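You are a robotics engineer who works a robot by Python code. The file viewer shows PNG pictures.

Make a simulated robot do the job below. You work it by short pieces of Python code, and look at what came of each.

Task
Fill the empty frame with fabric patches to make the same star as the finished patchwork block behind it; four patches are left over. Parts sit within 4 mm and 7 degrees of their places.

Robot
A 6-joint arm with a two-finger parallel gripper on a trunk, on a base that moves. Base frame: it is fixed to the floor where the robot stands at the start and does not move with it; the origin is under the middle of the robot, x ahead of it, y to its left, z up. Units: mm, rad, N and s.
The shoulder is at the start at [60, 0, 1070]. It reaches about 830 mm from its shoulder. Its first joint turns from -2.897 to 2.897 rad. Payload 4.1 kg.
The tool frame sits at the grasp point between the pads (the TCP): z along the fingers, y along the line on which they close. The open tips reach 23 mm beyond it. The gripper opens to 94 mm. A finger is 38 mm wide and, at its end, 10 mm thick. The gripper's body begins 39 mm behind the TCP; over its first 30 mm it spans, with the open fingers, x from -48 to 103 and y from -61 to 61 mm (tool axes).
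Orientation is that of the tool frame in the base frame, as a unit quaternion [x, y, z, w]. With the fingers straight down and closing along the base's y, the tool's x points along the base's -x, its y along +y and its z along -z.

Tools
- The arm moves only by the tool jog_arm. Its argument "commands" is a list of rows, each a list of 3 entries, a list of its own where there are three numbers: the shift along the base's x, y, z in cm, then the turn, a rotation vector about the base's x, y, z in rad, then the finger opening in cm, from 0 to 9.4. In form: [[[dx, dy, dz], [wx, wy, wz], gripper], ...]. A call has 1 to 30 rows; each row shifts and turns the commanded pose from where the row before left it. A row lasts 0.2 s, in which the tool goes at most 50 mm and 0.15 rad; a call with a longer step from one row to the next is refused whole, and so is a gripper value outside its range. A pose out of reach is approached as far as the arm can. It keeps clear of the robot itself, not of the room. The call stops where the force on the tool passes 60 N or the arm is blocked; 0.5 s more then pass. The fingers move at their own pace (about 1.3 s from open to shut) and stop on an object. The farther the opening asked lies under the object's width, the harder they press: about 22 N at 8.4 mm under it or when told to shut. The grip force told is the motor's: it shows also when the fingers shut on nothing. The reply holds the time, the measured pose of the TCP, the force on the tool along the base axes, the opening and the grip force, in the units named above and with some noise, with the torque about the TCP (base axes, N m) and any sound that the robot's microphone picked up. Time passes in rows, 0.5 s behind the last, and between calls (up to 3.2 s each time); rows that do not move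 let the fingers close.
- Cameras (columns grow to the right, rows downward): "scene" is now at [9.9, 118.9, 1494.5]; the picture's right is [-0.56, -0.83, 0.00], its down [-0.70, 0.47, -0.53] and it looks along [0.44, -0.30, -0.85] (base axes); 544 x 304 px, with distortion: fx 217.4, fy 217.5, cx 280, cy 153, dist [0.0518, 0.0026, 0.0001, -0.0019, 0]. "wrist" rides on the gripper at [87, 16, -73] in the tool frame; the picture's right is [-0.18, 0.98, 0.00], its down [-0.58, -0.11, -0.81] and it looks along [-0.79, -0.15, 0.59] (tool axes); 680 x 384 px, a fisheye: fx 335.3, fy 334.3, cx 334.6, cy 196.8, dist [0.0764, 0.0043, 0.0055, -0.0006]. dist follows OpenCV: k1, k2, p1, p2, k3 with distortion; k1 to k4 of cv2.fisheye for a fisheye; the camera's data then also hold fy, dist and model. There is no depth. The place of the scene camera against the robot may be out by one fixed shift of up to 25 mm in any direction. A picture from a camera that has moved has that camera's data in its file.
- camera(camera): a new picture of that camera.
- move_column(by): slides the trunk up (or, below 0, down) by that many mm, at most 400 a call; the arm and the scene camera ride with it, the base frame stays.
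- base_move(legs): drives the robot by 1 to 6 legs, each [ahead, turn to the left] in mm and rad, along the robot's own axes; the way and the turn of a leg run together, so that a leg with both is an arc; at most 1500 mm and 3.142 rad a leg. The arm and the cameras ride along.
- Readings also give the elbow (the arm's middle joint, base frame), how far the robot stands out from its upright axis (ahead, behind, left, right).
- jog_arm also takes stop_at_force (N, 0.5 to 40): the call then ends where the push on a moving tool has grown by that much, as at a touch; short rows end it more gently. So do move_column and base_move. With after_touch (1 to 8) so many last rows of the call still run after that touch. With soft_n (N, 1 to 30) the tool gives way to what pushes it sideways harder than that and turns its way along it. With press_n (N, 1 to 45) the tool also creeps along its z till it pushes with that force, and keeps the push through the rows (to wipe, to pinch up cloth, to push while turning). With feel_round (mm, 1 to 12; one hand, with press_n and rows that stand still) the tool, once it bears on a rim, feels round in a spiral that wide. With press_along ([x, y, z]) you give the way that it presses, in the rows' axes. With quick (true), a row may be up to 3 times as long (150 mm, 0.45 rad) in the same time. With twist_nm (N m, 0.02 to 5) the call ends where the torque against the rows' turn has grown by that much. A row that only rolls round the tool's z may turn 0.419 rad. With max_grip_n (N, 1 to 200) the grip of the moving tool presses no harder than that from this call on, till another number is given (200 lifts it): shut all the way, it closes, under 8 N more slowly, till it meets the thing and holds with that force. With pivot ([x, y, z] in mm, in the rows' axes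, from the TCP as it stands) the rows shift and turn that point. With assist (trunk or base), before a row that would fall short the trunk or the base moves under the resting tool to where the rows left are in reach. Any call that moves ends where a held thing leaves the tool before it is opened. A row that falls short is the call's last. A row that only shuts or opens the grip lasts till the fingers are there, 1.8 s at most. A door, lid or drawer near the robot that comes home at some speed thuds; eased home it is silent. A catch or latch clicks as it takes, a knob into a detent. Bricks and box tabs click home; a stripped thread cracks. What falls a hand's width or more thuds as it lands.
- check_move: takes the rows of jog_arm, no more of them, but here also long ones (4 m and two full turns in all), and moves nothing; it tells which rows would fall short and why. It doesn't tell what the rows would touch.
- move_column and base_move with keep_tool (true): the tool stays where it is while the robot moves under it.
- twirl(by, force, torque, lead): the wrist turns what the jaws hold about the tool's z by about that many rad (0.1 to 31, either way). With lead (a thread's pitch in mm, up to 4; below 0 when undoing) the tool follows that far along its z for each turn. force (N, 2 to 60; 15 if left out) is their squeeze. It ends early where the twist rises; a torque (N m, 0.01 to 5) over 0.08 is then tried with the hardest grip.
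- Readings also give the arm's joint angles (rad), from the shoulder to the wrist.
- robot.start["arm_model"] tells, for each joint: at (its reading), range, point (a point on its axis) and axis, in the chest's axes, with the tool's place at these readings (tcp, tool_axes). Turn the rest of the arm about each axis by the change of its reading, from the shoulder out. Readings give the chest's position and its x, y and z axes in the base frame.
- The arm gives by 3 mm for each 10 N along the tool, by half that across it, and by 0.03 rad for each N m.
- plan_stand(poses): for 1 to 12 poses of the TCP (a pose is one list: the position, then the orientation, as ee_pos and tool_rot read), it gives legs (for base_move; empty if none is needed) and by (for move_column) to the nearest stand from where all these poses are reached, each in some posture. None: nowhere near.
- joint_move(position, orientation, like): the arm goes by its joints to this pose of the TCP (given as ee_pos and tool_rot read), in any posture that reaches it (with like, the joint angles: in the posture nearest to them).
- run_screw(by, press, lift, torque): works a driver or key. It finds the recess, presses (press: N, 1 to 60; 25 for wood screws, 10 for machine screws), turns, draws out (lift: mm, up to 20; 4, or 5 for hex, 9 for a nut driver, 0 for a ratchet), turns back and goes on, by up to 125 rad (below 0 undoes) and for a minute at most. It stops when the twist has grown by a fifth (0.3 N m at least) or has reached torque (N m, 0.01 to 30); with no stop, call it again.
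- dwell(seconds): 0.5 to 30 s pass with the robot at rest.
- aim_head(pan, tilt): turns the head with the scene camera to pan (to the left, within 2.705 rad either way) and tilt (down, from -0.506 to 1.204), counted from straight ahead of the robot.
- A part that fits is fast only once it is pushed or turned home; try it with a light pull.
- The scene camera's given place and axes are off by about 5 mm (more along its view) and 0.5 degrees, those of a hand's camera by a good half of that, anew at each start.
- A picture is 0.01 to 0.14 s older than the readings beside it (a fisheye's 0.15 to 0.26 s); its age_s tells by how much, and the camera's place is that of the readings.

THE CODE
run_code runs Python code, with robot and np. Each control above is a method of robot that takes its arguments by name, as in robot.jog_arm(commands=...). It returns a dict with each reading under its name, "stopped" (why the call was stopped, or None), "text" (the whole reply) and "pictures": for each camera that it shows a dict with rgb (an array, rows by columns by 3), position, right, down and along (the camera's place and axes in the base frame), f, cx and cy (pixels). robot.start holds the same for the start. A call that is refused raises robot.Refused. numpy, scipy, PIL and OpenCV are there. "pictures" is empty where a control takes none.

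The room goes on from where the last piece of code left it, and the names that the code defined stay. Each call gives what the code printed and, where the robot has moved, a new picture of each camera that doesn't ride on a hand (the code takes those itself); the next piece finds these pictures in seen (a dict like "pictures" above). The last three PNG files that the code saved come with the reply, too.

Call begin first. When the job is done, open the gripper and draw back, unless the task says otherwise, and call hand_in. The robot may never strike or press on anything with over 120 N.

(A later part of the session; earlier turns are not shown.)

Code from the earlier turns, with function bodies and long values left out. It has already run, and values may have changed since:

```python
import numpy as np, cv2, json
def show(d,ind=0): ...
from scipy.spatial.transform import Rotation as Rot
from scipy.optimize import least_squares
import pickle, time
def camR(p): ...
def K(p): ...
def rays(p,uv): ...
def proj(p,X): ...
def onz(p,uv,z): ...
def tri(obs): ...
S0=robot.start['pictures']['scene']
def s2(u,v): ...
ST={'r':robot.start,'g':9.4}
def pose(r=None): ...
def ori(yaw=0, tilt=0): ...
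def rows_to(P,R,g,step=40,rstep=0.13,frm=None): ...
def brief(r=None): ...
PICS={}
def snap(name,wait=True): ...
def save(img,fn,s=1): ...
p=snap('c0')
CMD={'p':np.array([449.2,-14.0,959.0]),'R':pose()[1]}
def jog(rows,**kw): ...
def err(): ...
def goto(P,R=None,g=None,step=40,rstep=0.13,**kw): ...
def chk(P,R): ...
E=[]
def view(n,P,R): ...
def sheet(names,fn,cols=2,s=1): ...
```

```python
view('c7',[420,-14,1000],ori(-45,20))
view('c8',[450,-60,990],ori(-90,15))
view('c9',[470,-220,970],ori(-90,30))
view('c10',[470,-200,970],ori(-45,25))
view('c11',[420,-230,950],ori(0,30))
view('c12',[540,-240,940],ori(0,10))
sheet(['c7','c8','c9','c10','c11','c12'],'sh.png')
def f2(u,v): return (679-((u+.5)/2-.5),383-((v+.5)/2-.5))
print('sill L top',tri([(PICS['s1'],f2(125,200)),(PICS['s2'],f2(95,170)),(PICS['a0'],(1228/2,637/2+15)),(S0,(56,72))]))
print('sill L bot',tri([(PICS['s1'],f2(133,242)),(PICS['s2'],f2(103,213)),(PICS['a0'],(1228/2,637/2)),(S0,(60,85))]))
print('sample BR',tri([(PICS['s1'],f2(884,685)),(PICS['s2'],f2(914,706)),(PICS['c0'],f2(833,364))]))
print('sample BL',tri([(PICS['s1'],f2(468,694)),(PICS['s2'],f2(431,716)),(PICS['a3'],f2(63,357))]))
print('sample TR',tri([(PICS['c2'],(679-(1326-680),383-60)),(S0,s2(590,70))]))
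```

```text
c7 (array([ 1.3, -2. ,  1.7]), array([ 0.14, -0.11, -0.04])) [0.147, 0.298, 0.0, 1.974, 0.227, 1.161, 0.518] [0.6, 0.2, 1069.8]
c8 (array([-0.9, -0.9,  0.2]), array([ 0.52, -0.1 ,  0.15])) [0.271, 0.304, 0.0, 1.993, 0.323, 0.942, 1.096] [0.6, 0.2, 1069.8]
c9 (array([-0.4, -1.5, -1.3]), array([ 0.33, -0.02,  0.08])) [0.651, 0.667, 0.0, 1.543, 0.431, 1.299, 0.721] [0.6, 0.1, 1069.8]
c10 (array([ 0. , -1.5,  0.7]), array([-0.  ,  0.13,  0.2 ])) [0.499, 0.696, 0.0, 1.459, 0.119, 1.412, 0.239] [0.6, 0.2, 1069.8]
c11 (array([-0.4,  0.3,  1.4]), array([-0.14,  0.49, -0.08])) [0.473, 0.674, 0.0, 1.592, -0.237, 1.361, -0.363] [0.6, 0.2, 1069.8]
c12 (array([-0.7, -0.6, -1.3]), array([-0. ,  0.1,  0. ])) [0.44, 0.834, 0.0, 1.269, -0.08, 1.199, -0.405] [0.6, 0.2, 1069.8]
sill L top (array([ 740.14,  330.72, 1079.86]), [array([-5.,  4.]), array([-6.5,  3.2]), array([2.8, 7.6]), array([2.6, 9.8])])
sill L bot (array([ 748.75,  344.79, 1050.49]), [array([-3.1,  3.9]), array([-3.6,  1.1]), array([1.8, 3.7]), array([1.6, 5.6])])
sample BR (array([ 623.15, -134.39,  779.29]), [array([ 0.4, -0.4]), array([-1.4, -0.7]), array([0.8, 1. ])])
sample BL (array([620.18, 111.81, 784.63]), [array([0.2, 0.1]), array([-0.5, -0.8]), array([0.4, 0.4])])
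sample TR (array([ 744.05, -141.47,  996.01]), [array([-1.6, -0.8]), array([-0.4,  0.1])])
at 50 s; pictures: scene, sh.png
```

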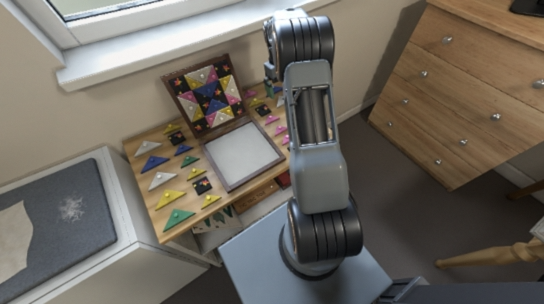

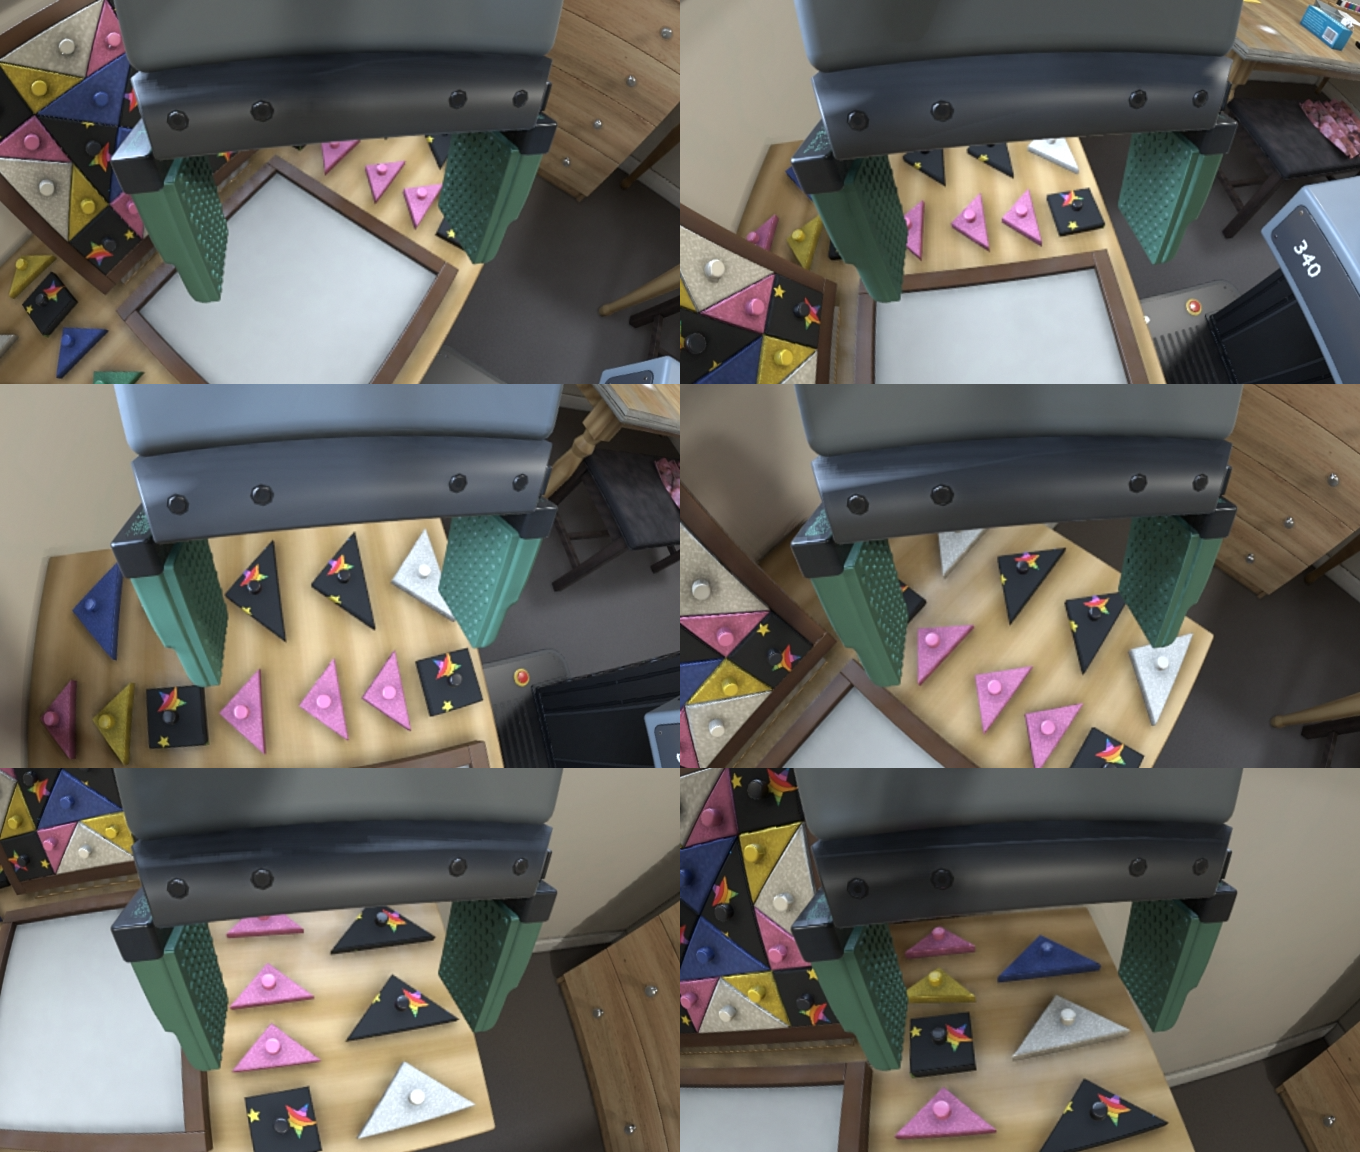

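```python
goto([450,-14,1000],ori(0,10))
goto([470,220,980],ori(0,10))
view('c13',[550,220,940],ori(0,10))
view('c14',[580,230,940],ori(-30,15))
def gmask():
    m=np.ones((384,680),np.uint8)
    poly=[(222,0),(255,150),(262,240),(215,315),(238,392),(262,395),(325,535),(375,610),(448,612),(465,470),(425,318),(895,275),(868,412),(940,535),(990,532),(1045,440),(1090,318),(1120,300),(1122,235),(1112,160),(1135,0)]
    cv2.fillPoly(m,[np.array([f2(*q) for q in poly]).round().astype(np.int32)],0)
    return m
GM=gmask()
def ortho(p,z,x0=330,x1=790,y0=-400,y1=380,s=1.6,mask=GM):
    xs=x1-np.arange(int((x1-x0)*s))/s; ys=y1-np.arange(int((y1-y0)*s))/s
    X=np.stack(list(np.meshgrid(xs,ys,indexing='ij'))+[np.full((len(xs),len(ys)),float(z))],-1)
    uv=proj(p,X).astype(np.float32)
    im=cv2.remap(p['rgb'],uv[...,0],uv[...,1],cv2.INTER_CUBIC)
    m=cv2.remap(mask,uv[...,0],uv[...,1],cv2.INTER_NEAREST) if mask is not None else 1
    D=X-np.array(p['position']); d=np.linalg.norm(D,axis=-1)
    return im,m*(-D[...,2]/d)**2/d
def mosaic(names,z,**kw):
    L=[ortho(PICS[n],z,**kw) for n in names]; W=np.array([l[1] for l in L]); I=np.array([l[0] for l in L])
    k=W.argmax(0); return np.take_along_axis(I,k[None,...,None],0)[0]
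names=['a1','a2','a3']+['c%d'%i for i in range(15)]
m=mosaic(names,787).copy()
for x in range(350,790,50):
    cv2.line(m,(0,int((790-x)*1.6)),(12,int((790-x)*1.6)),(255,0,0),1); cv2.putText(m,str(x),(14,int((790-x)*1.6)+4),0,0.4,(255,0,0))
save(m,'m.png'); sheet(['c13','c14'],'sh.png')
```

```text
c13 (array([-0.6, -2.2, -0.9]), array([0. , 0.1, 0. ])) [-0.394, 0.836, 0.0, 1.269, 0.073, 1.203, 0.363] [0.7, 0.3, 1069.8]
c14 (array([-0.3, -2.1,  0.6]), array([0.21, 0.16, 0.18])) [-0.353, 0.953, 0.0, 1.059, 0.208, 1.307, 0.801] [0.6, 0.3, 1069.8]
at 57 s; pictures: scene, m.png, sh.png
```

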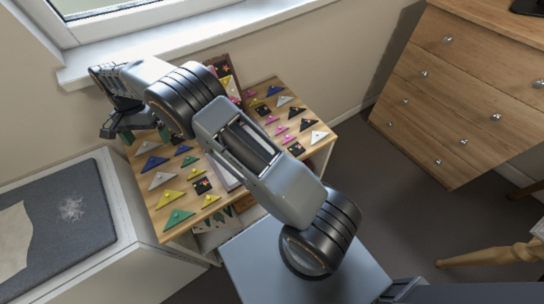

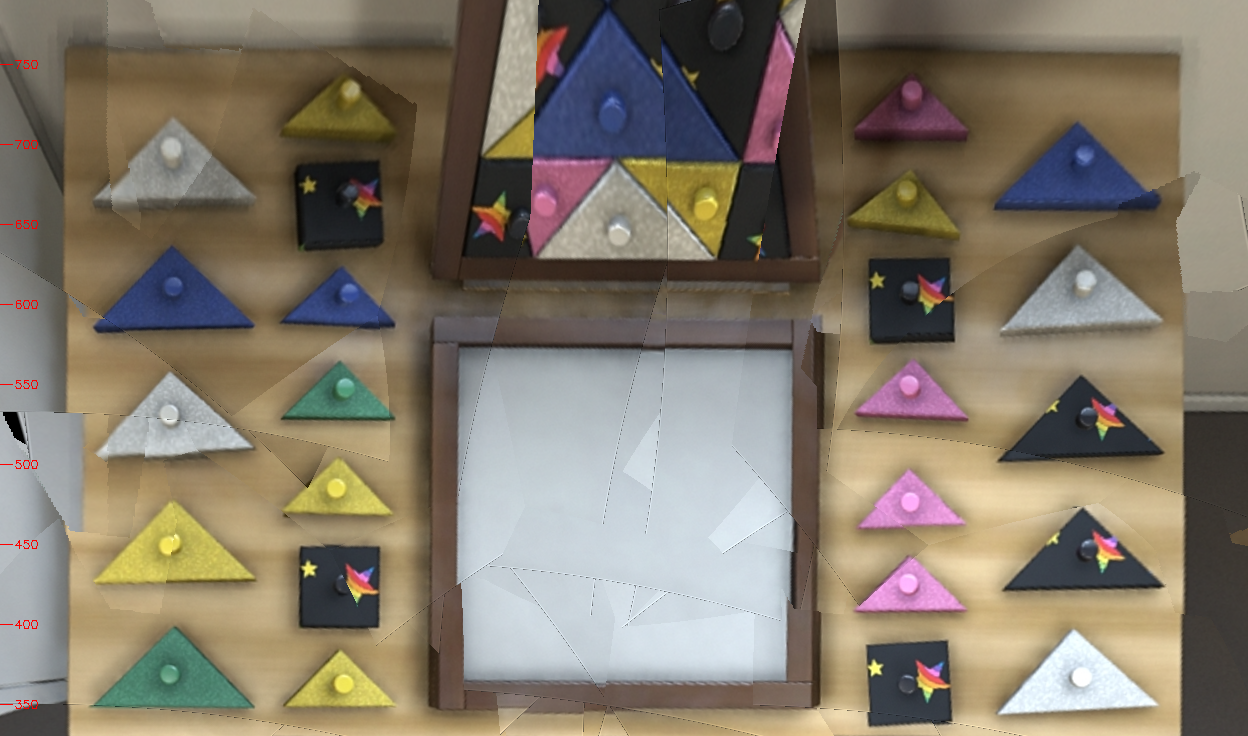

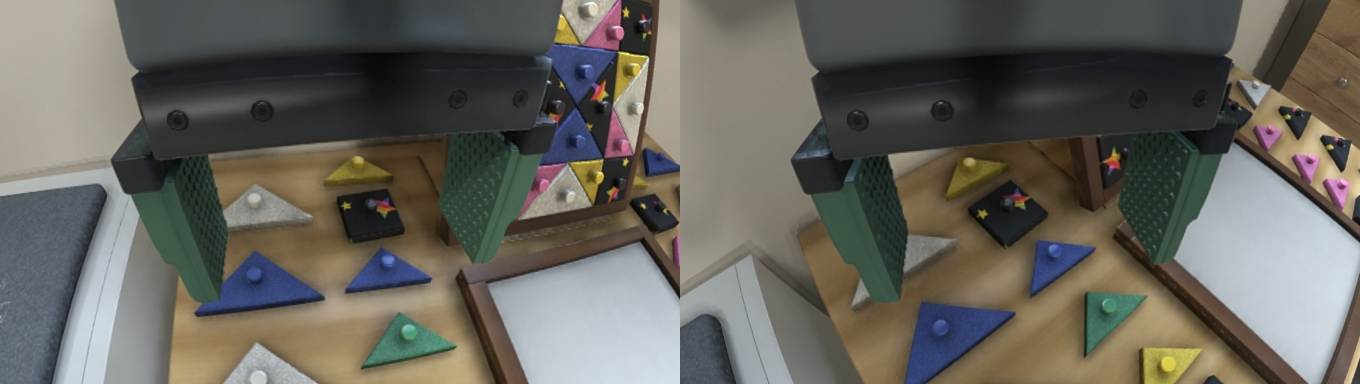

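```python
def mxy(u,v): return np.array([790-v/1.6,380-u/1.6])
# name: kind, hypotenuse middle / centre pixel in the mosaic
INIT={'W1':('L',174,200),'B1':('L',174,325),'W2':('L',175,451),'YL':('L',175,581),'GL':('L',174,706),
'Y1':('S',339,134),'K1':('Q',341,202),'BS':('S',339,323),'GS':('S',339,417),'Y2':('S',338,513),'K2':('Q',340,586),'Y3':('S',340,706),
'P1':('S',912,131),'Y4':('S',905,227),'K3':('Q',912,297),'P2':('S',912,414),'P3':('S',912,524),'P4':('S',911,610),'K4':('Q',910,682),
'B2':('L',1078,203),'W3':('L',1081,325),'D1':('L',1081,455),'D2':('L',1084,587),'W4':('L',1078,709)}
PC={}
for n,(k,u,v) in INIT.items():
    c=mxy(u,v); h={'L':50/3,'S':35.4/3,'Q':0}[k]
    PC[n]={'k':k,'q':np.array([c[0]+h,c[1],0.])}
PC['Y4']['q'][2]=-0.12; PC['W3']['q'][2]=0.06; PC['D1']['q'][2]=0.04; PC['W4']['q'][2]=0.05;PC['K1']['q'][2]=0.04;PC['K4']['q'][2]=0.04
G={'zt':780.,'th':7.,'L':50.,'S':35.3,'Q':25.}
def shape(k,G=G):
    a=G[k]
    if k=='Q': return np.array([[a,a],[-a,a],[-a,-a],[a,-a]])
    return np.array([[2*a/3,0],[-a/3,a],[-a/3,-a]])   # apex along +x, origin at centroid, CCW
def r2(t): return np.array([[np.cos(t),-np.sin(t)],[np.sin(t),np.cos(t)]])
def poly(k,q,G=G): return shape(k,G)@r2(q[2]).T+q[:2]
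CAL=np.zeros(6)
def cal(p,c=None):
    c=CAL if c is None else c
    R=camR(p); R2=R@Rot.from_rotvec(c[3:6]).as_matrix()
    q=dict(p); q['position']=np.array(p['position'])+R@c[:3]; q['right'],q['down'],q['along']=R2.T; return q
def overlay(n,s=2,pcs=None):
    p=cal(PICS[n]); im=cv2.resize(p['rgb'],None,fx=s,fy=s,interpolation=cv2.INTER_CUBIC)
    for nm,d in (pcs or PC).items():
        P=poly(d['k'],d['q']); z=d.get('z',G['zt'])+G['th']
        pts=np.vstack([np.linspace(P[i],P[(i+1)%len(P)],8) for i in range(len(P))])
        uv=proj(p,np.c_[pts,np.full(len(pts),z)])
        if np.abs(uv).max()<1500: cv2.polylines(im,[(((uv+.5)*s-.5)*16).astype(np.int32)],True,(255,0,0),1,cv2.LINE_AA,4)
    return im[::-1,::-1]
save(overlay('c11'),'o1.png'); save(overlay('c4'),'o2.png')
save(PICS['c11']['rgb'][::-1,::-1][180:384,200:500],'z.png',4)
```

```text
at 57 s; pictures: o1.png, o2.png, z.png
```

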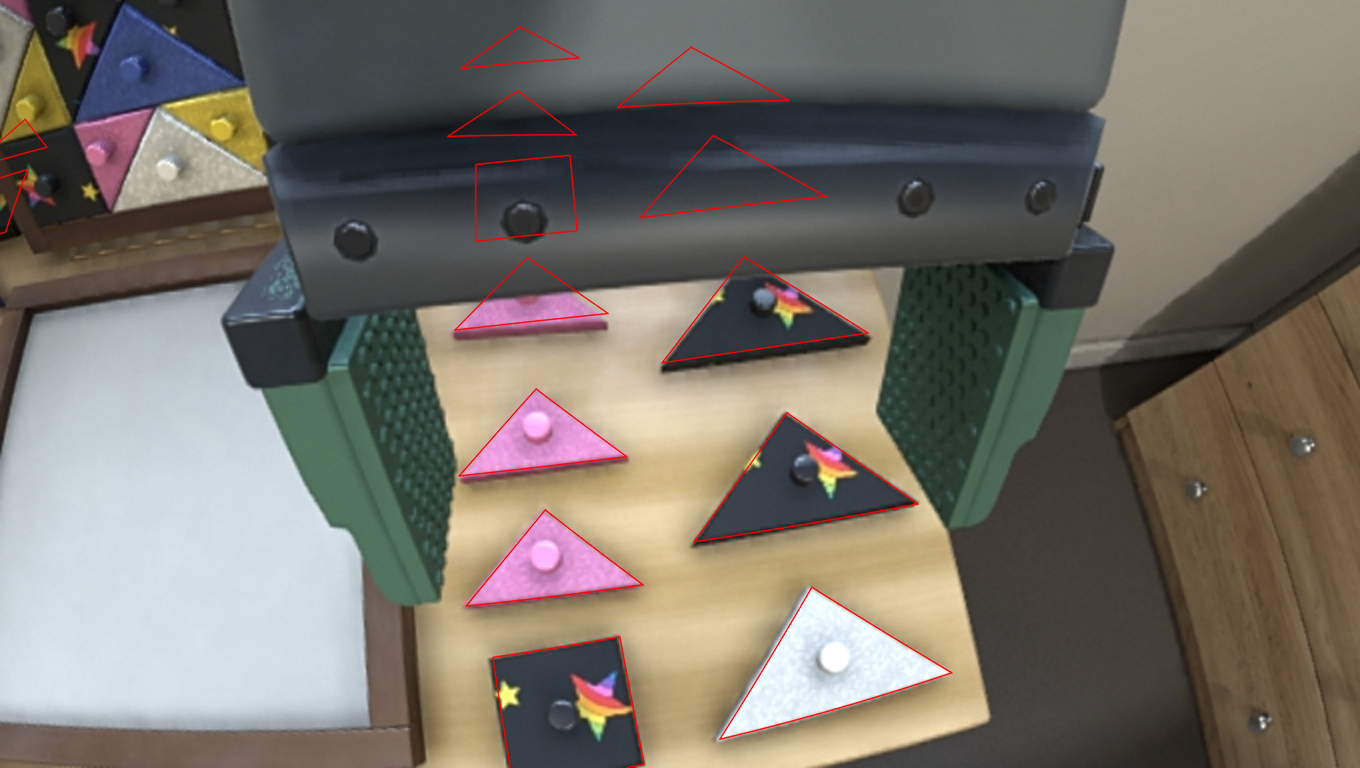

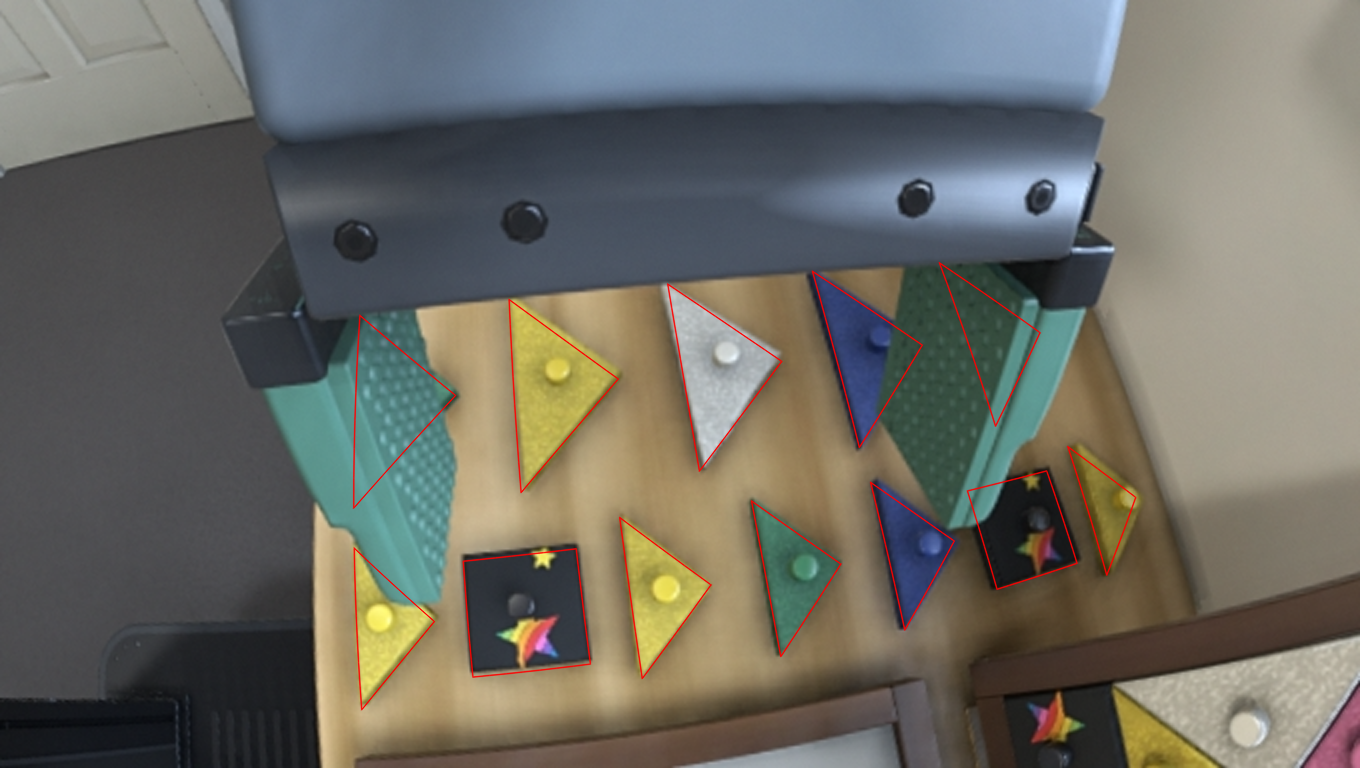

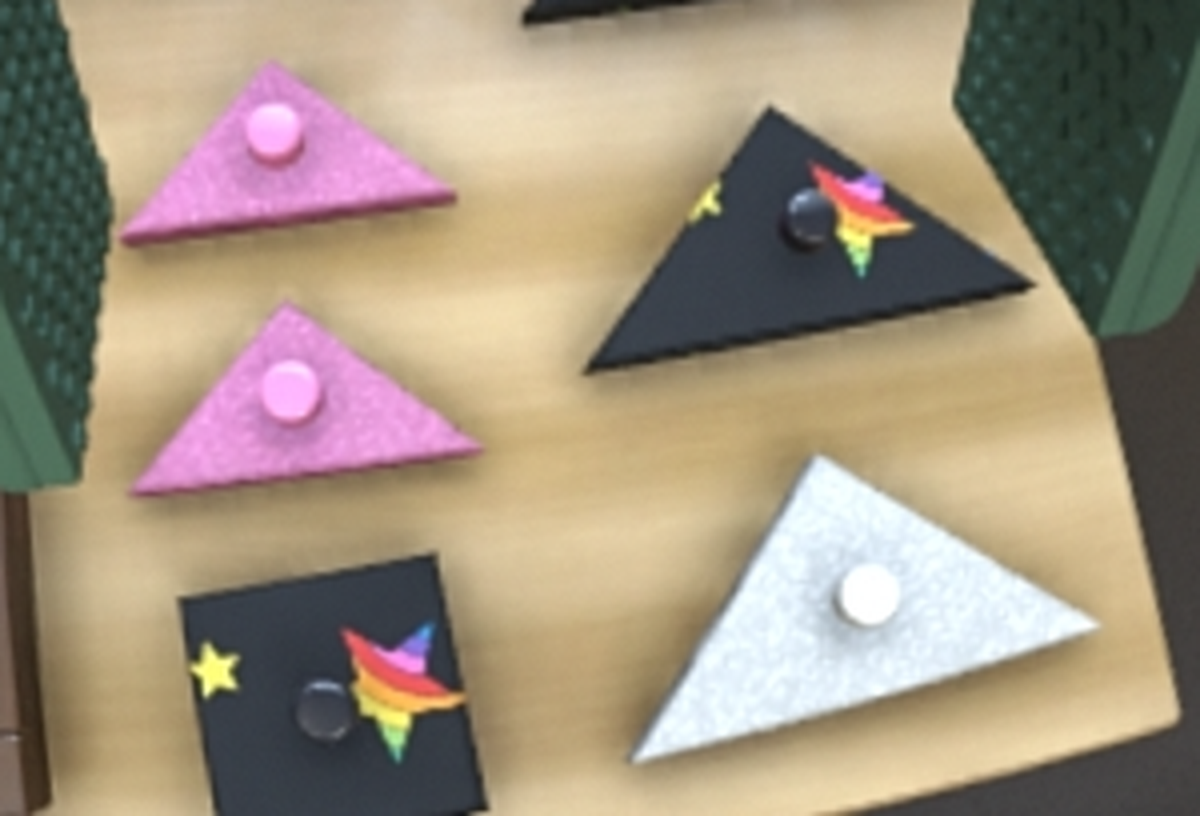

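```python
from scipy.ndimage import map_coordinates
def samp(img,uv):
    uv=uv.astype(np.float32); return cv2.remap(img,uv[...,0],uv[...,1],cv2.INTER_CUBIC,borderMode=cv2.BORDER_REPLICATE)
def inmask(mask,uv):
    u=np.round(uv[...,0]).astype(int); v=np.round(uv[...,1]).astype(int)
    ok=(u>3)&(u<676)&(v>3)&(v<380); return ok&(mask[np.clip(v,0,383),np.clip(u,0,679)]>0)
SN=np.array([-0.87,0,0.49]); SP=np.array([621,0,783.])
def behind_sample(p,X):
    o=np.array(p['position']); t=((SP-o)@SN)/((X-o)@SN); H=o+(X-o)*t[:,None]
    return (t>0)&(t<1.02)&(H[:,1]>-155)&(H[:,1]<130)&(H[:,2]>770)&(H[:,2]<1020)
def find_edges(p,X,T,N,rng=4,mask=GM,mincon=14):
    # X points, T tangents, N outward normals (3D). returns ok, uv found, image normal
    if 'fl' not in p: p['fl']=p['rgb'].astype(np.float32)
    uv=proj(p,X); t=proj(p,X+T*0.5)-uv; t/=np.linalg.norm(t,axis=1)[:,None]
    n=np.c_[-t[:,1],t[:,0]]; sg=np.sign(((proj(p,X+N*0.5)-uv)*n).sum(1)); n*=sg[:,None]
    s=np.arange(-rng-1.5,rng+1.51,0.25)
    pr=0
    for o in (-1,0,1): pr=pr+samp(p['fl'],uv[:,None]+n[:,None]*s[None,:,None]+o*t[:,None])/3
    lg=pr; lum=lg.mean(-1,keepdims=True); f=np.concatenate([(lg-lum)*1.6,lum],-1)
    g=np.linalg.norm(f[:,6:]-f[:,:-6],axis=-1); sc=s[3:-3]
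    i=(g*np.exp(-sc**2/(2*(rng*1.2)**2))).argmax(1); i=np.clip(i,3,len(sc)-4); ar=np.arange(len(X))
    for _ in range(3):
        i=np.clip(i+(g[ar,i+1]>g[ar,i])*1-(g[ar,i-1]>g[ar,i])*1,3,len(sc)-4)
    a,b,c=g[ar,i-2],g[ar,i],g[ar,i+2]; off=sc[i]+np.clip(0.5*(a-c)/(a-2*b+c-1e-6),-1,1)*0.5
    ok=(b>mincon)&(np.abs(off)<rng)&inmask(mask,uv+n*2)&inmask(mask,uv-n*2)
    return ok,uv+n*off[:,None],n
def piece_pts(k,ei,t,q,z,G=G):
    P=poly(k,q,G); A=P[ei]; B=P[(ei+1)%len(P)]; return np.c_[A+(B-A)*t[:,None],z]
def piece_obs(p,k,q,zb,rng,mask=GM,toponly=False,sp=3.):
    P=poly(k,q); n=len(P); ei=[];t=[]
    for i in range(n):
        L=np.linalg.norm(P[(i+1)%n]-P[i]); tt=np.arange(5,L-4.9,sp)/L; ei+= [i]*len(tt); t+=list(tt)
    ei=np.array(ei); t=np.array(t); T=P[(ei+1)%n]-P[ei]; T/=np.linalg.norm(T,axis=1)[:,None]; N=np.c_[T[:,1],-T[:,0],0*t]; T=np.c_[T,0*t]
    X=piece_pts(k,ei,t,q,np.full(len(t),zb+G['th'])); top=((np.array(p['position'])-X)*N).sum(1)<0
    if toponly: top[:]=True
    X[~top,2]=zb
    uv=proj(p,X)
    if not inmask(mask,uv).any(): return None
    ok,m,nn=find_edges(p,X,T,N,rng,mask); ok&=~behind_sample(p,X)
    ok&=np.linalg.norm(X-np.array(p['position']),axis=1)<400
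    if ok.sum()<5: return None
    return dict(ei=ei[ok],t=t[ok],top=top[ok],m=m[ok],n=nn[ok])
PN=list(PC); GK=['zt','th','L','S','Q']
DV={}
def vcal(n,c=None,dv=None):
    p=cal(PICS[n],c); dv=DV.get(n) if dv is None else dv
    if dv is not None:
        p['position']=p['position']+dv[:3]; R=Rot.from_rotvec(dv[3:]).as_matrix()@camR(p); p['right'],p['down'],p['along']=R.T
    return p
def bundle(names,rng,perview=False):
    global CAL
    OB=[]
    for n in names:
        p=vcal(n)
        for nm in PN:
            o=piece_obs(p,PC[nm]['k'],PC[nm]['q'],G['zt'],rng)
            if o: OB.append((n,nm,o))
    x0=np.r_[CAL,[G[k] for k in GK],np.concatenate([PC[n]['q'] for n in PN])]
    nb=len(x0)
    if perview: x0=np.r_[x0,np.concatenate([DV.get(n,np.zeros(6)) for n in names])]
    def res(x,split=False):
        g=dict(zip(GK,x[6:11])); Q=dict(zip(PN,x[11:nb].reshape(-1,3)))
        out=[]
        for j,n in enumerate(names):
            p=vcal(n,x[:6],x[nb+6*j:nb+6*j+6] if perview else np.zeros(6))
            L=[(nm,o) for nn,nm,o in OB if nn==n]
            if not L: out.append(np.zeros(0)); continue
            X=np.vstack([piece_pts(PC[nm]['k'],o['ei'],o['t'],Q[nm],g['zt']+g['th']*o['top'],g) for nm,o in L])
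            out.append(((proj(p,X)-np.vstack([o['m'] for _,o in L]))*np.vstack([o['n'] for _,o in L])).sum(1))
        if split: return out
        return np.concatenate(out)
    x=x0.copy(); eps=np.full(len(x),1e-4)
    pw=np.zeros(len(x)); pw[:3]=1/3; pw[3:6]=1/0.006
    if perview: pw[nb:]=np.tile([1/0.3]*3+[1/0.0015]*3,len(names))
    r0=res(x); J=np.array([(res(x+eps[i]*np.eye(len(x))[i])-r0)/eps[i] for i in range(len(x))]).T
    for it in range(8):
        r_=res(x); w=1/(1+(r_/(rng/5))**2)/1.0**2
        H=(J.T*w)@J+np.diag(pw**2)+1e-6*np.eye(len(x)); x=x-np.linalg.solve(H,(J.T*w)@r_+pw**2*x)
    CAL=x[:6].copy(); G.update(zip(GK,x[6:11]))
    for n,q in zip(PN,x[11:nb].reshape(-1,3)): PC[n]['q']=q.copy()
    if perview:
        for j,n in enumerate(names): DV[n]=x[nb+6*j:nb+6*j+6].copy()
    o=res(x,True); print('CAL',CAL[:3],np.degrees(CAL[3:]),{k:round(v,2) for k,v in G.items()},'med',np.median(np.abs(np.concatenate(o))).round(3),len(r0),np.sqrt(np.diag(np.linalg.inv(H)))[[0,1,2,6,7]])
    return o
t0=time.time()
names=['a0','a1','a2','a3','s1','s2']+['c%d'%i for i in range(15)]
for rng in (6,4,3,2.5): o=bundle(names,rng)
print([(n,len(v),np.median(np.abs(v)).round(2)) for n,v in zip(names,o)],time.time()-t0)
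```

```text
CAL [ 0.49 -2.14 -2.48] [-0.51  0.2  -0.29] {'zt': np.float64(780.23), 'th': np.float64(8.51), 'L': np.float64(49.88), 'S': np.float64(34.35), 'Q': np.float64(25.35)} med 0.546 5957 [0.15 0.22 0.13 0.21 0.16]
CAL [ 0.32 -1.89 -2.6 ] [-0.48  0.23 -0.29] {'zt': np.float64(779.97), 'th': np.float64(9.04), 'L': np.float64(49.9), 'S': np.float64(34.28), 'Q': np.float64(25.31)} med 0.485 5674 [0.17 0.24 0.14 0.23 0.17]
CAL [ 0.2  -1.48 -2.8 ] [-0.44  0.25 -0.28] {'zt': np.float64(779.75), 'th': np.float64(9.4), 'L': np.float64(49.92), 'S': np.float64(34.39), 'Q': np.float64(25.27)} med 0.432 5606 [0.18 0.25 0.15 0.24 0.17]
CAL [ 0.12 -1.22 -2.9 ] [-0.41  0.27 -0.27] {'zt': np.float64(779.45), 'th': np.float64(9.8), 'L': np.float64(49.94), 'S': np.float64(34.49), 'Q': np.float64(25.21)} med 0.387 5514 [0.18 0.26 0.16 0.24 0.18]
numpy/_core/fromnumeric.py:3860: RuntimeWarning: Mean of empty slice.
  return _methods._mean(a, axis=axis, dtype=dtype,
numpy/_core/_methods.py:144: RuntimeWarning: invalid value encountered in scalar divide
  ret = ret.dtype.type(ret / rcount)
[('a0', 0, np.float64(nan)), ('a1', 177, np.float64(0.65)), ('a2', 368, np.float64(0.58)), ('a3', 407, np.float64(0.27)), ('s1', 0, np.float64(nan)), ('s2', 63, np.float64(0.58)), ('c0', 315, np.float64(0.6)), ('c1', 191, np.float64(0.51)), ('c2', 163, np.float64(0.37)), ('c3', 172, np.float64(0.23)), ('c4', 449, np.float64(0.35)), ('c5', 396, np.float64(0.43)), ('c6', 259, np.float64(0.59)), ('c7', 97, np.float64(0.47)), ('c8', 176, np.float64(0.24)), ('c9', 589, np.float64(0.39)), ('c10', 380, np.float64(0.92)), ('c11', 344, np.float64(0.33)), ('c12', 350, np.float64(0.34)), ('c13', 322, np.float64(0.21)), ('c14', 296, np.float64(0.29))] 12.109266757965088
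at 57 s; pictures: none, as the robot has not moved
```

```python
names=['a1','a2','a3']+['c%d'%i for i in range(15)]
for rng in (3,2.5,2): o=bundle(names,rng,True)
for n,v in zip(names,o): print(n,len(v),np.median(np.abs(v)).round(2),DV[n][:3],np.degrees(DV[n][3:]))
for n in PN: print(n,PC[n]['q'][:2],np.degrees(PC[n]['q'][2]).round(1))
save(overlay('c10'),'o1.png'); save(overlay('c6'),'o2.png')
```

```text
CAL [ 0.41 -1.91 -2.42] [-0.4   0.23 -0.31] {'zt': np.float64(777.98), 'th': np.float64(9.5), 'L': np.float64(50.3), 'S': np.float64(34.78), 'Q': np.float64(25.42)} med 0.207 5490 [0.31 0.59 0.73 0.89 0.17]
CAL [ 0.34 -1.77 -2.48] [-0.39  0.24 -0.31] {'zt': np.float64(778.06), 'th': np.float64(9.42), 'L': np.float64(50.52), 'S': np.float64(34.94), 'Q': np.float64(25.45)} med 0.175 5591 [0.31 0.59 0.73 0.89 0.17]
CAL [ 0.31 -1.56 -2.5 ] [-0.36  0.24 -0.31] {'zt': np.float64(778.17), 'th': np.float64(9.33), 'L': np.float64(50.67), 'S': np.float64(35.11), 'Q': np.float64(25.48)} med 0.147 5530 [0.32 0.58 0.73 0.89 0.17]
a1 193 0.18 [-0.26  0.06 -0.25] [ 0.04  0.13 -0.07]
a2 371 0.21 [-0.07 -0.28  0.47] [-0.14 -0.07 -0.03]
a3 403 0.13 [ 0.07 -0.08 -0.14] [-0.03  0.01 -0.02]
c0 337 0.17 [-0.   -0.25  0.2 ] [-0.15 -0.03 -0.07]
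c1 196 0.13 [0.11 0.15 0.3 ] [ 0.09 -0.05  0.08]
c2 148 0.1 [-0.23  0.02  0.05] [0.01 0.1  0.06]
c3 179 0.14 [ 0.01 -0.06 -0.01] [-0.03 -0.01 -0.  ]
c4 453 0.21 [ 0.2   0.01 -0.61] [-0.04  0.   -0.07]
c5 388 0.13 [ 0.24 -0.04 -0.43] [-0.08 -0.07 -0.01]
c6 266 0.19 [-0.28  0.16  0.18] [0.05 0.07 0.05]
c7 102 0.15 [-0.01  0.16 -0.03] [0.08 0.01 0.07]
c8 179 0.14 [-0.11  0.04  0.01] [ 0.01  0.05 -0.05]
c9 595 0.12 [-0.21 -0.23  0.1 ] [-0.1   0.06  0.  ]
c10 384 0.12 [0.27 0.14 0.2 ] [ 0.02 -0.12  0.01]
c11 349 0.13 [ 0.06 -0.13  0.02] [-0.04 -0.04 -0.01]
c12 357 0.14 [-0.01  0.37 -0.  ] [0.14 0.03 0.03]
c13 328 0.14 [-0.14  0.08  0.24] [ 0.02 -0.06  0.  ]
c14 302 0.17 [ 0.36 -0.11 -0.29] [ 0.01 -0.06  0.04]
W1 [683.73 273.74] 1.5
B1 [603.38 273.7 ] 1.6
W2 [525.25 275.82] 3.5
YL [443.17 273.51] 1.6
GL [363.09 273.62] -0.1
Y1 [723.54 168.32] -2.5
K1 [665.18 168.5 ] 3.5
BS [601.53 168.65] -2.2
GS [540.86 168.61] -0.1
Y2 [480.42 168.55] -1.2
K2 [422.65 168.71] -0.1
Y3 [359.5  168.28] 0.7
P1 [ 722.79 -187.73] 0.0
Y4 [ 662.45 -184.67] -6.2
K3 [ 604.62 -187.59] 1.1
P2 [ 541.53 -187.47] -2.3
P3 [ 474.4 -188.5] 1.4
P4 [ 420.51 -187.34] 0.8
K4 [ 362.62 -187.38] 3.7
B2 [ 683.62 -292.82] 0.2
W3 [ 608.59 -297.02] 4.2
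D1 [ 521.7  -294.89] 2.1
D2 [ 440.38 -296.39] 1.4
W4 [ 363.5  -292.55] 3.4
at 57 s; pictures: o1.png, o2.png
```

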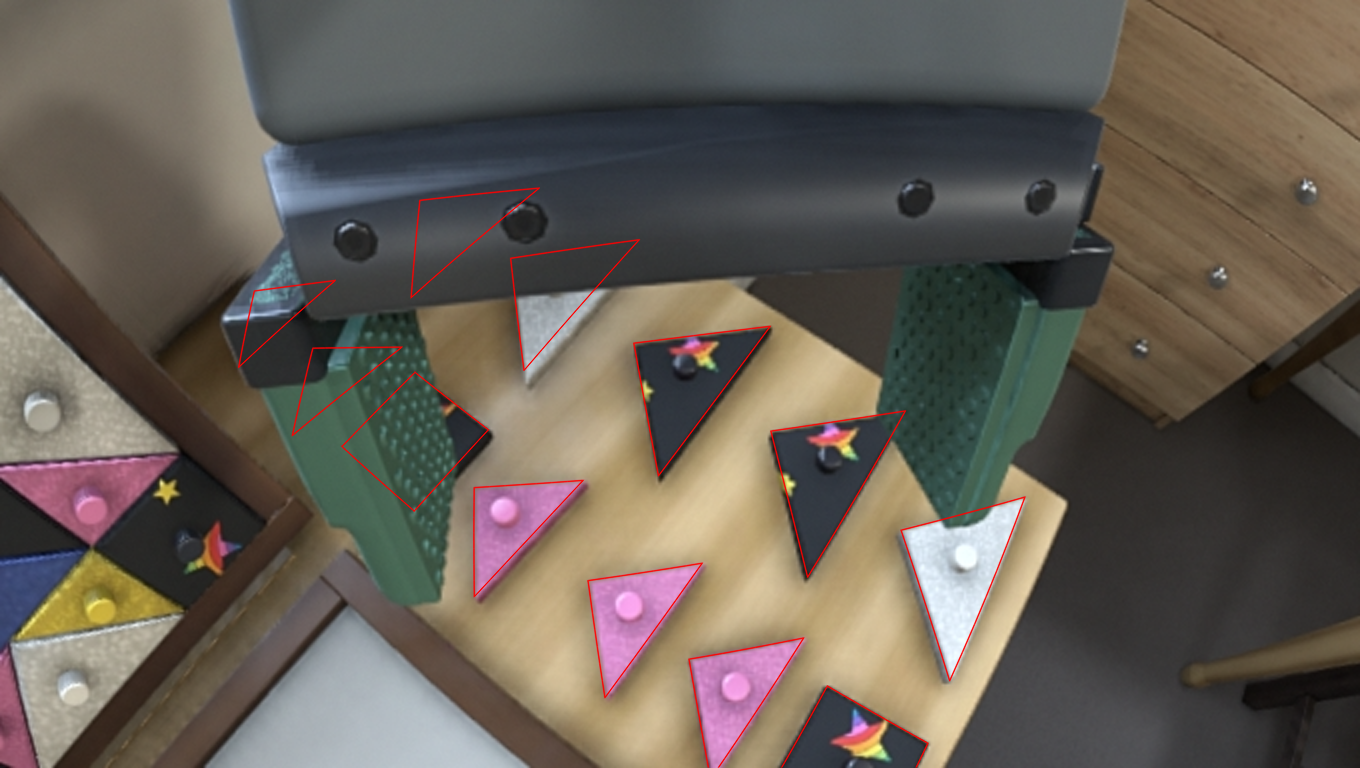

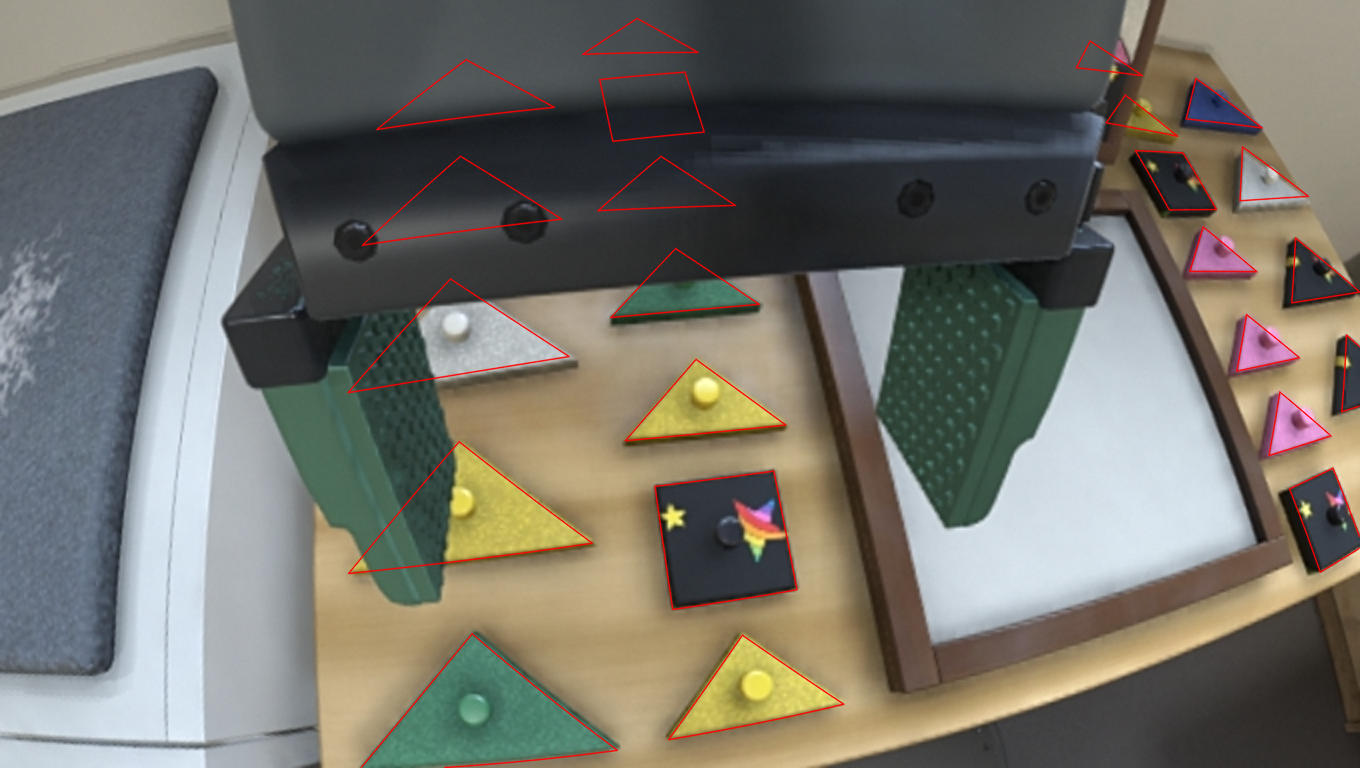

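```python
for rng in (2,2): o=bundle(names,rng,True)
FR=np.array([468,-10,0,103,103,781,788.])  # cx cy yaw hx hy zfloor ztop
def fr_pts(F,ei,t,top):
    P=np.array([[F[3],F[4]],[-F[3],F[4]],[-F[3],-F[4]],[F[3],-F[4]]])@r2(F[2]).T+F[:2]
    A=P[ei];B=P[(ei+1)%4]; return np.c_[A+(B-A)*t[:,None],np.where(top,F[6],F[5])],(B-A)/np.linalg.norm(B-A,axis=1)[:,None]
def fr_obs(p,rng,mask=GM):
    t=np.tile(np.linspace(0.04,0.96,50),4); ei=np.repeat(np.arange(4),50)
    X,T=fr_pts(FR,ei,t,np.zeros(200,bool)); N=np.c_[T[:,1],-T[:,0],0*t]; T=np.c_[T,0*t]
    top=((np.array(p['position'])-X)*N).sum(1)>0
    X,_=fr_pts(FR,ei,t,top); ok,m,nn=find_edges(p,X,T,N,rng,mask,mincon=40)
    return dict(ei=ei[ok],t=t[ok],top=top[ok],m=m[ok],n=nn[ok])
for rng in (8,5,3):
    OB=[(vcal(n),fr_obs(vcal(n),rng)) for n in names]
    f=lambda F: np.concatenate([((proj(p,fr_pts(F,o['ei'],o['t'],o['top'])[0])-o['m'])*o['n']).sum(1) for p,o in OB if len(o['t'])])
    s=least_squares(f,FR,loss='cauchy',f_scale=0.4); FR=s.x; print(FR,np.degrees(FR[2]),np.median(np.abs(s.fun)),len(s.fun))
# knobs: top rim on the far side, ortho crops at several heights
rows=[]
for nm,n in [('P4','c11'),('P3','c11'),('W4','c11'),('Y3','c6'),('GL','c6'),('K2','c6'),('P2','c10'),('GS','c13')]:
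    q=PC[nm]['q']; row=[]
    for z in (787.5,795,797.5,800):
        im,_=ortho(vcal(n),z,q[0]-20,q[0]+20,q[1]-20,q[1]+20,s=4); im=np.ascontiguousarray(im[:159,:159])
        cv2.circle(im,(80,80),24,(255,0,0),1); row.append(im)
    rows.append(np.vstack(row))
save(np.hstack(rows),'k.png')
```

```text
CAL [ 0.26 -1.47 -2.56] [-0.35  0.25 -0.31] {'zt': np.float64(778.23), 'th': np.float64(9.33), 'L': np.float64(50.7), 'S': np.float64(35.17), 'Q': np.float64(25.48)} med 0.145 5553 [0.31 0.58 0.73 0.89 0.17]
CAL [ 0.26 -1.47 -2.54] [-0.35  0.25 -0.31] {'zt': np.float64(778.24), 'th': np.float64(9.31), 'L': np.float64(50.69), 'S': np.float64(35.19), 'Q': np.float64(25.48)} med 0.147 5587 [0.31 0.58 0.73 0.89 0.17]
[467.65  -9.36   0.   104.08 104.3  790.03 796.57] 0.0052223138808063325 0.1598250799809352 1741
[467.66  -9.36   0.   104.07 104.3  790.01 796.61] 0.0071957337906255504 0.16438756536914573 1698
[467.66  -9.36   0.   104.07 104.31 790.01 796.61] 0.007939175916974973 0.16271995446385557 1697
at 57 s; pictures: k.png
```

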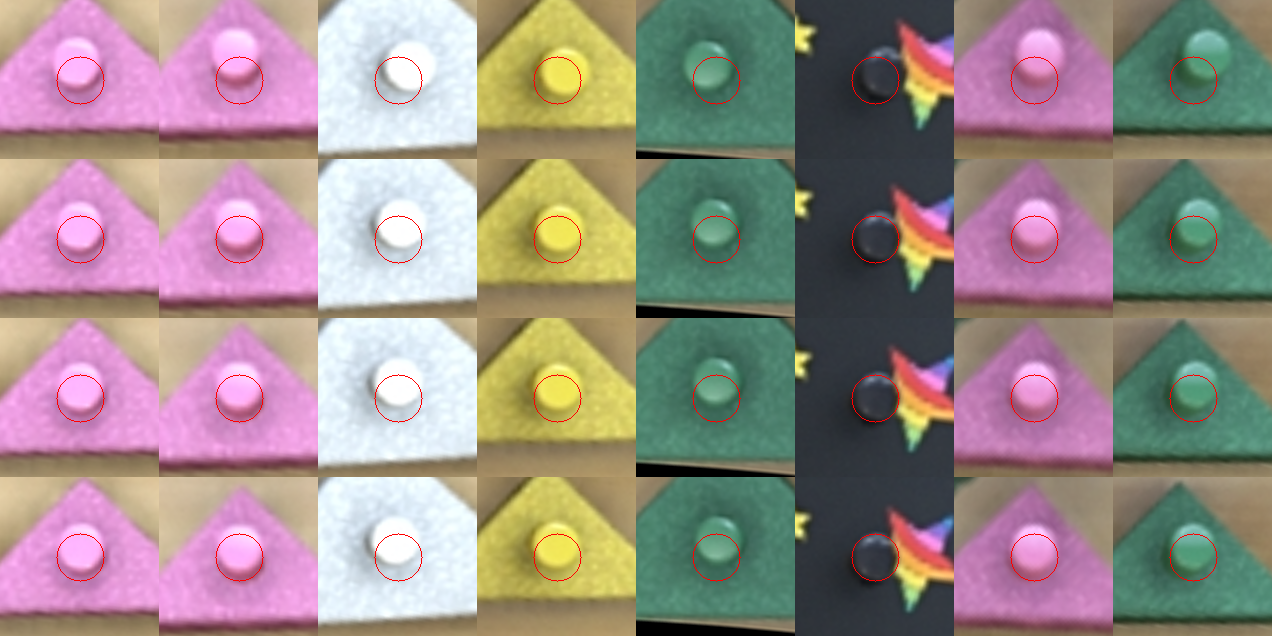

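```python
goto([470,200,980],ori(0,0))
goto([400,150,1000],ori(0,0),g=2.4)
jog([[[0,0,0],[0,0,0],2.4]]*3)
p=snap('g24'); brief()
# nominal tool->camera from all pictures
Ts=[];Rs=[]
for n,q in PICS.items():
    P,R=q['ee']; Ts.append(R.inv().apply(np.array(q['position'])-P)); Rs.append((R.inv()*Rot.from_matrix(camR(q))).as_quat())
TC=np.mean(Ts,0); RC=Rot.from_quat(Rs).mean(); print(TC,np.std(Ts,0),RC.as_matrix())
def toolcam(p):
    q=dict(p); q['position']=TC; q['right'],q['down'],q['along']=RC.as_matrix().T; return cal(q)
tc=toolcam(p)
def ony(uv,y):
    d=rays(tc,uv); o=tc['position']; return o+d*((y-o[1])/d[:,1])[:,None]
print(ony([f2(1030,300),f2(950,526),f2(878,412),f2(905,268)],-47))
print(ony([f2(350,368),f2(440,600),f2(456,465),f2(415,312)],47))
save(p['rgb'][::-1,::-1],'g.png',2)
s=robot.camera(camera='scene')['pictures']['scene']; save(s['rgb'][40:220,90:300],'s.png',5)
goto([400,150,1100],ori(90,0)); s=robot.camera(camera='scene')['pictures']['scene']; save(s['rgb'][40:220,90:300],'s2.png',5)
```

```text
t 60.5 pos [402.5, 145.9, 1002.1] q [-0.001, 1.0, -0.001, -0.002] F [-0.4, 0.3, -0.1] w 23.9 gf 0.1 j [-0.403, 0.187, 0.0, 2.089, 0.003, 0.871, 0.401]
[ 86.57  15.97 -72.83] [0.82 0.98 0.83] [[-0.18 -0.58 -0.79]
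 [ 0.98 -0.11 -0.15]
 [-0.   -0.81  0.59]]
[[ 18.9  -47.   -28.03]
 [ 18.25 -47.    22.08]
 [-18.18 -47.    22.89]
 [-19.06 -47.   -13.79]]
[[ 19.39  47.   -27.8 ]
 [ 19.46  47.    20.67]
 [-15.08  47.    21.26]
 [-15.64  47.   -15.38]]
at 64 s; pictures: scene, g.png, s.png, s2.png
```

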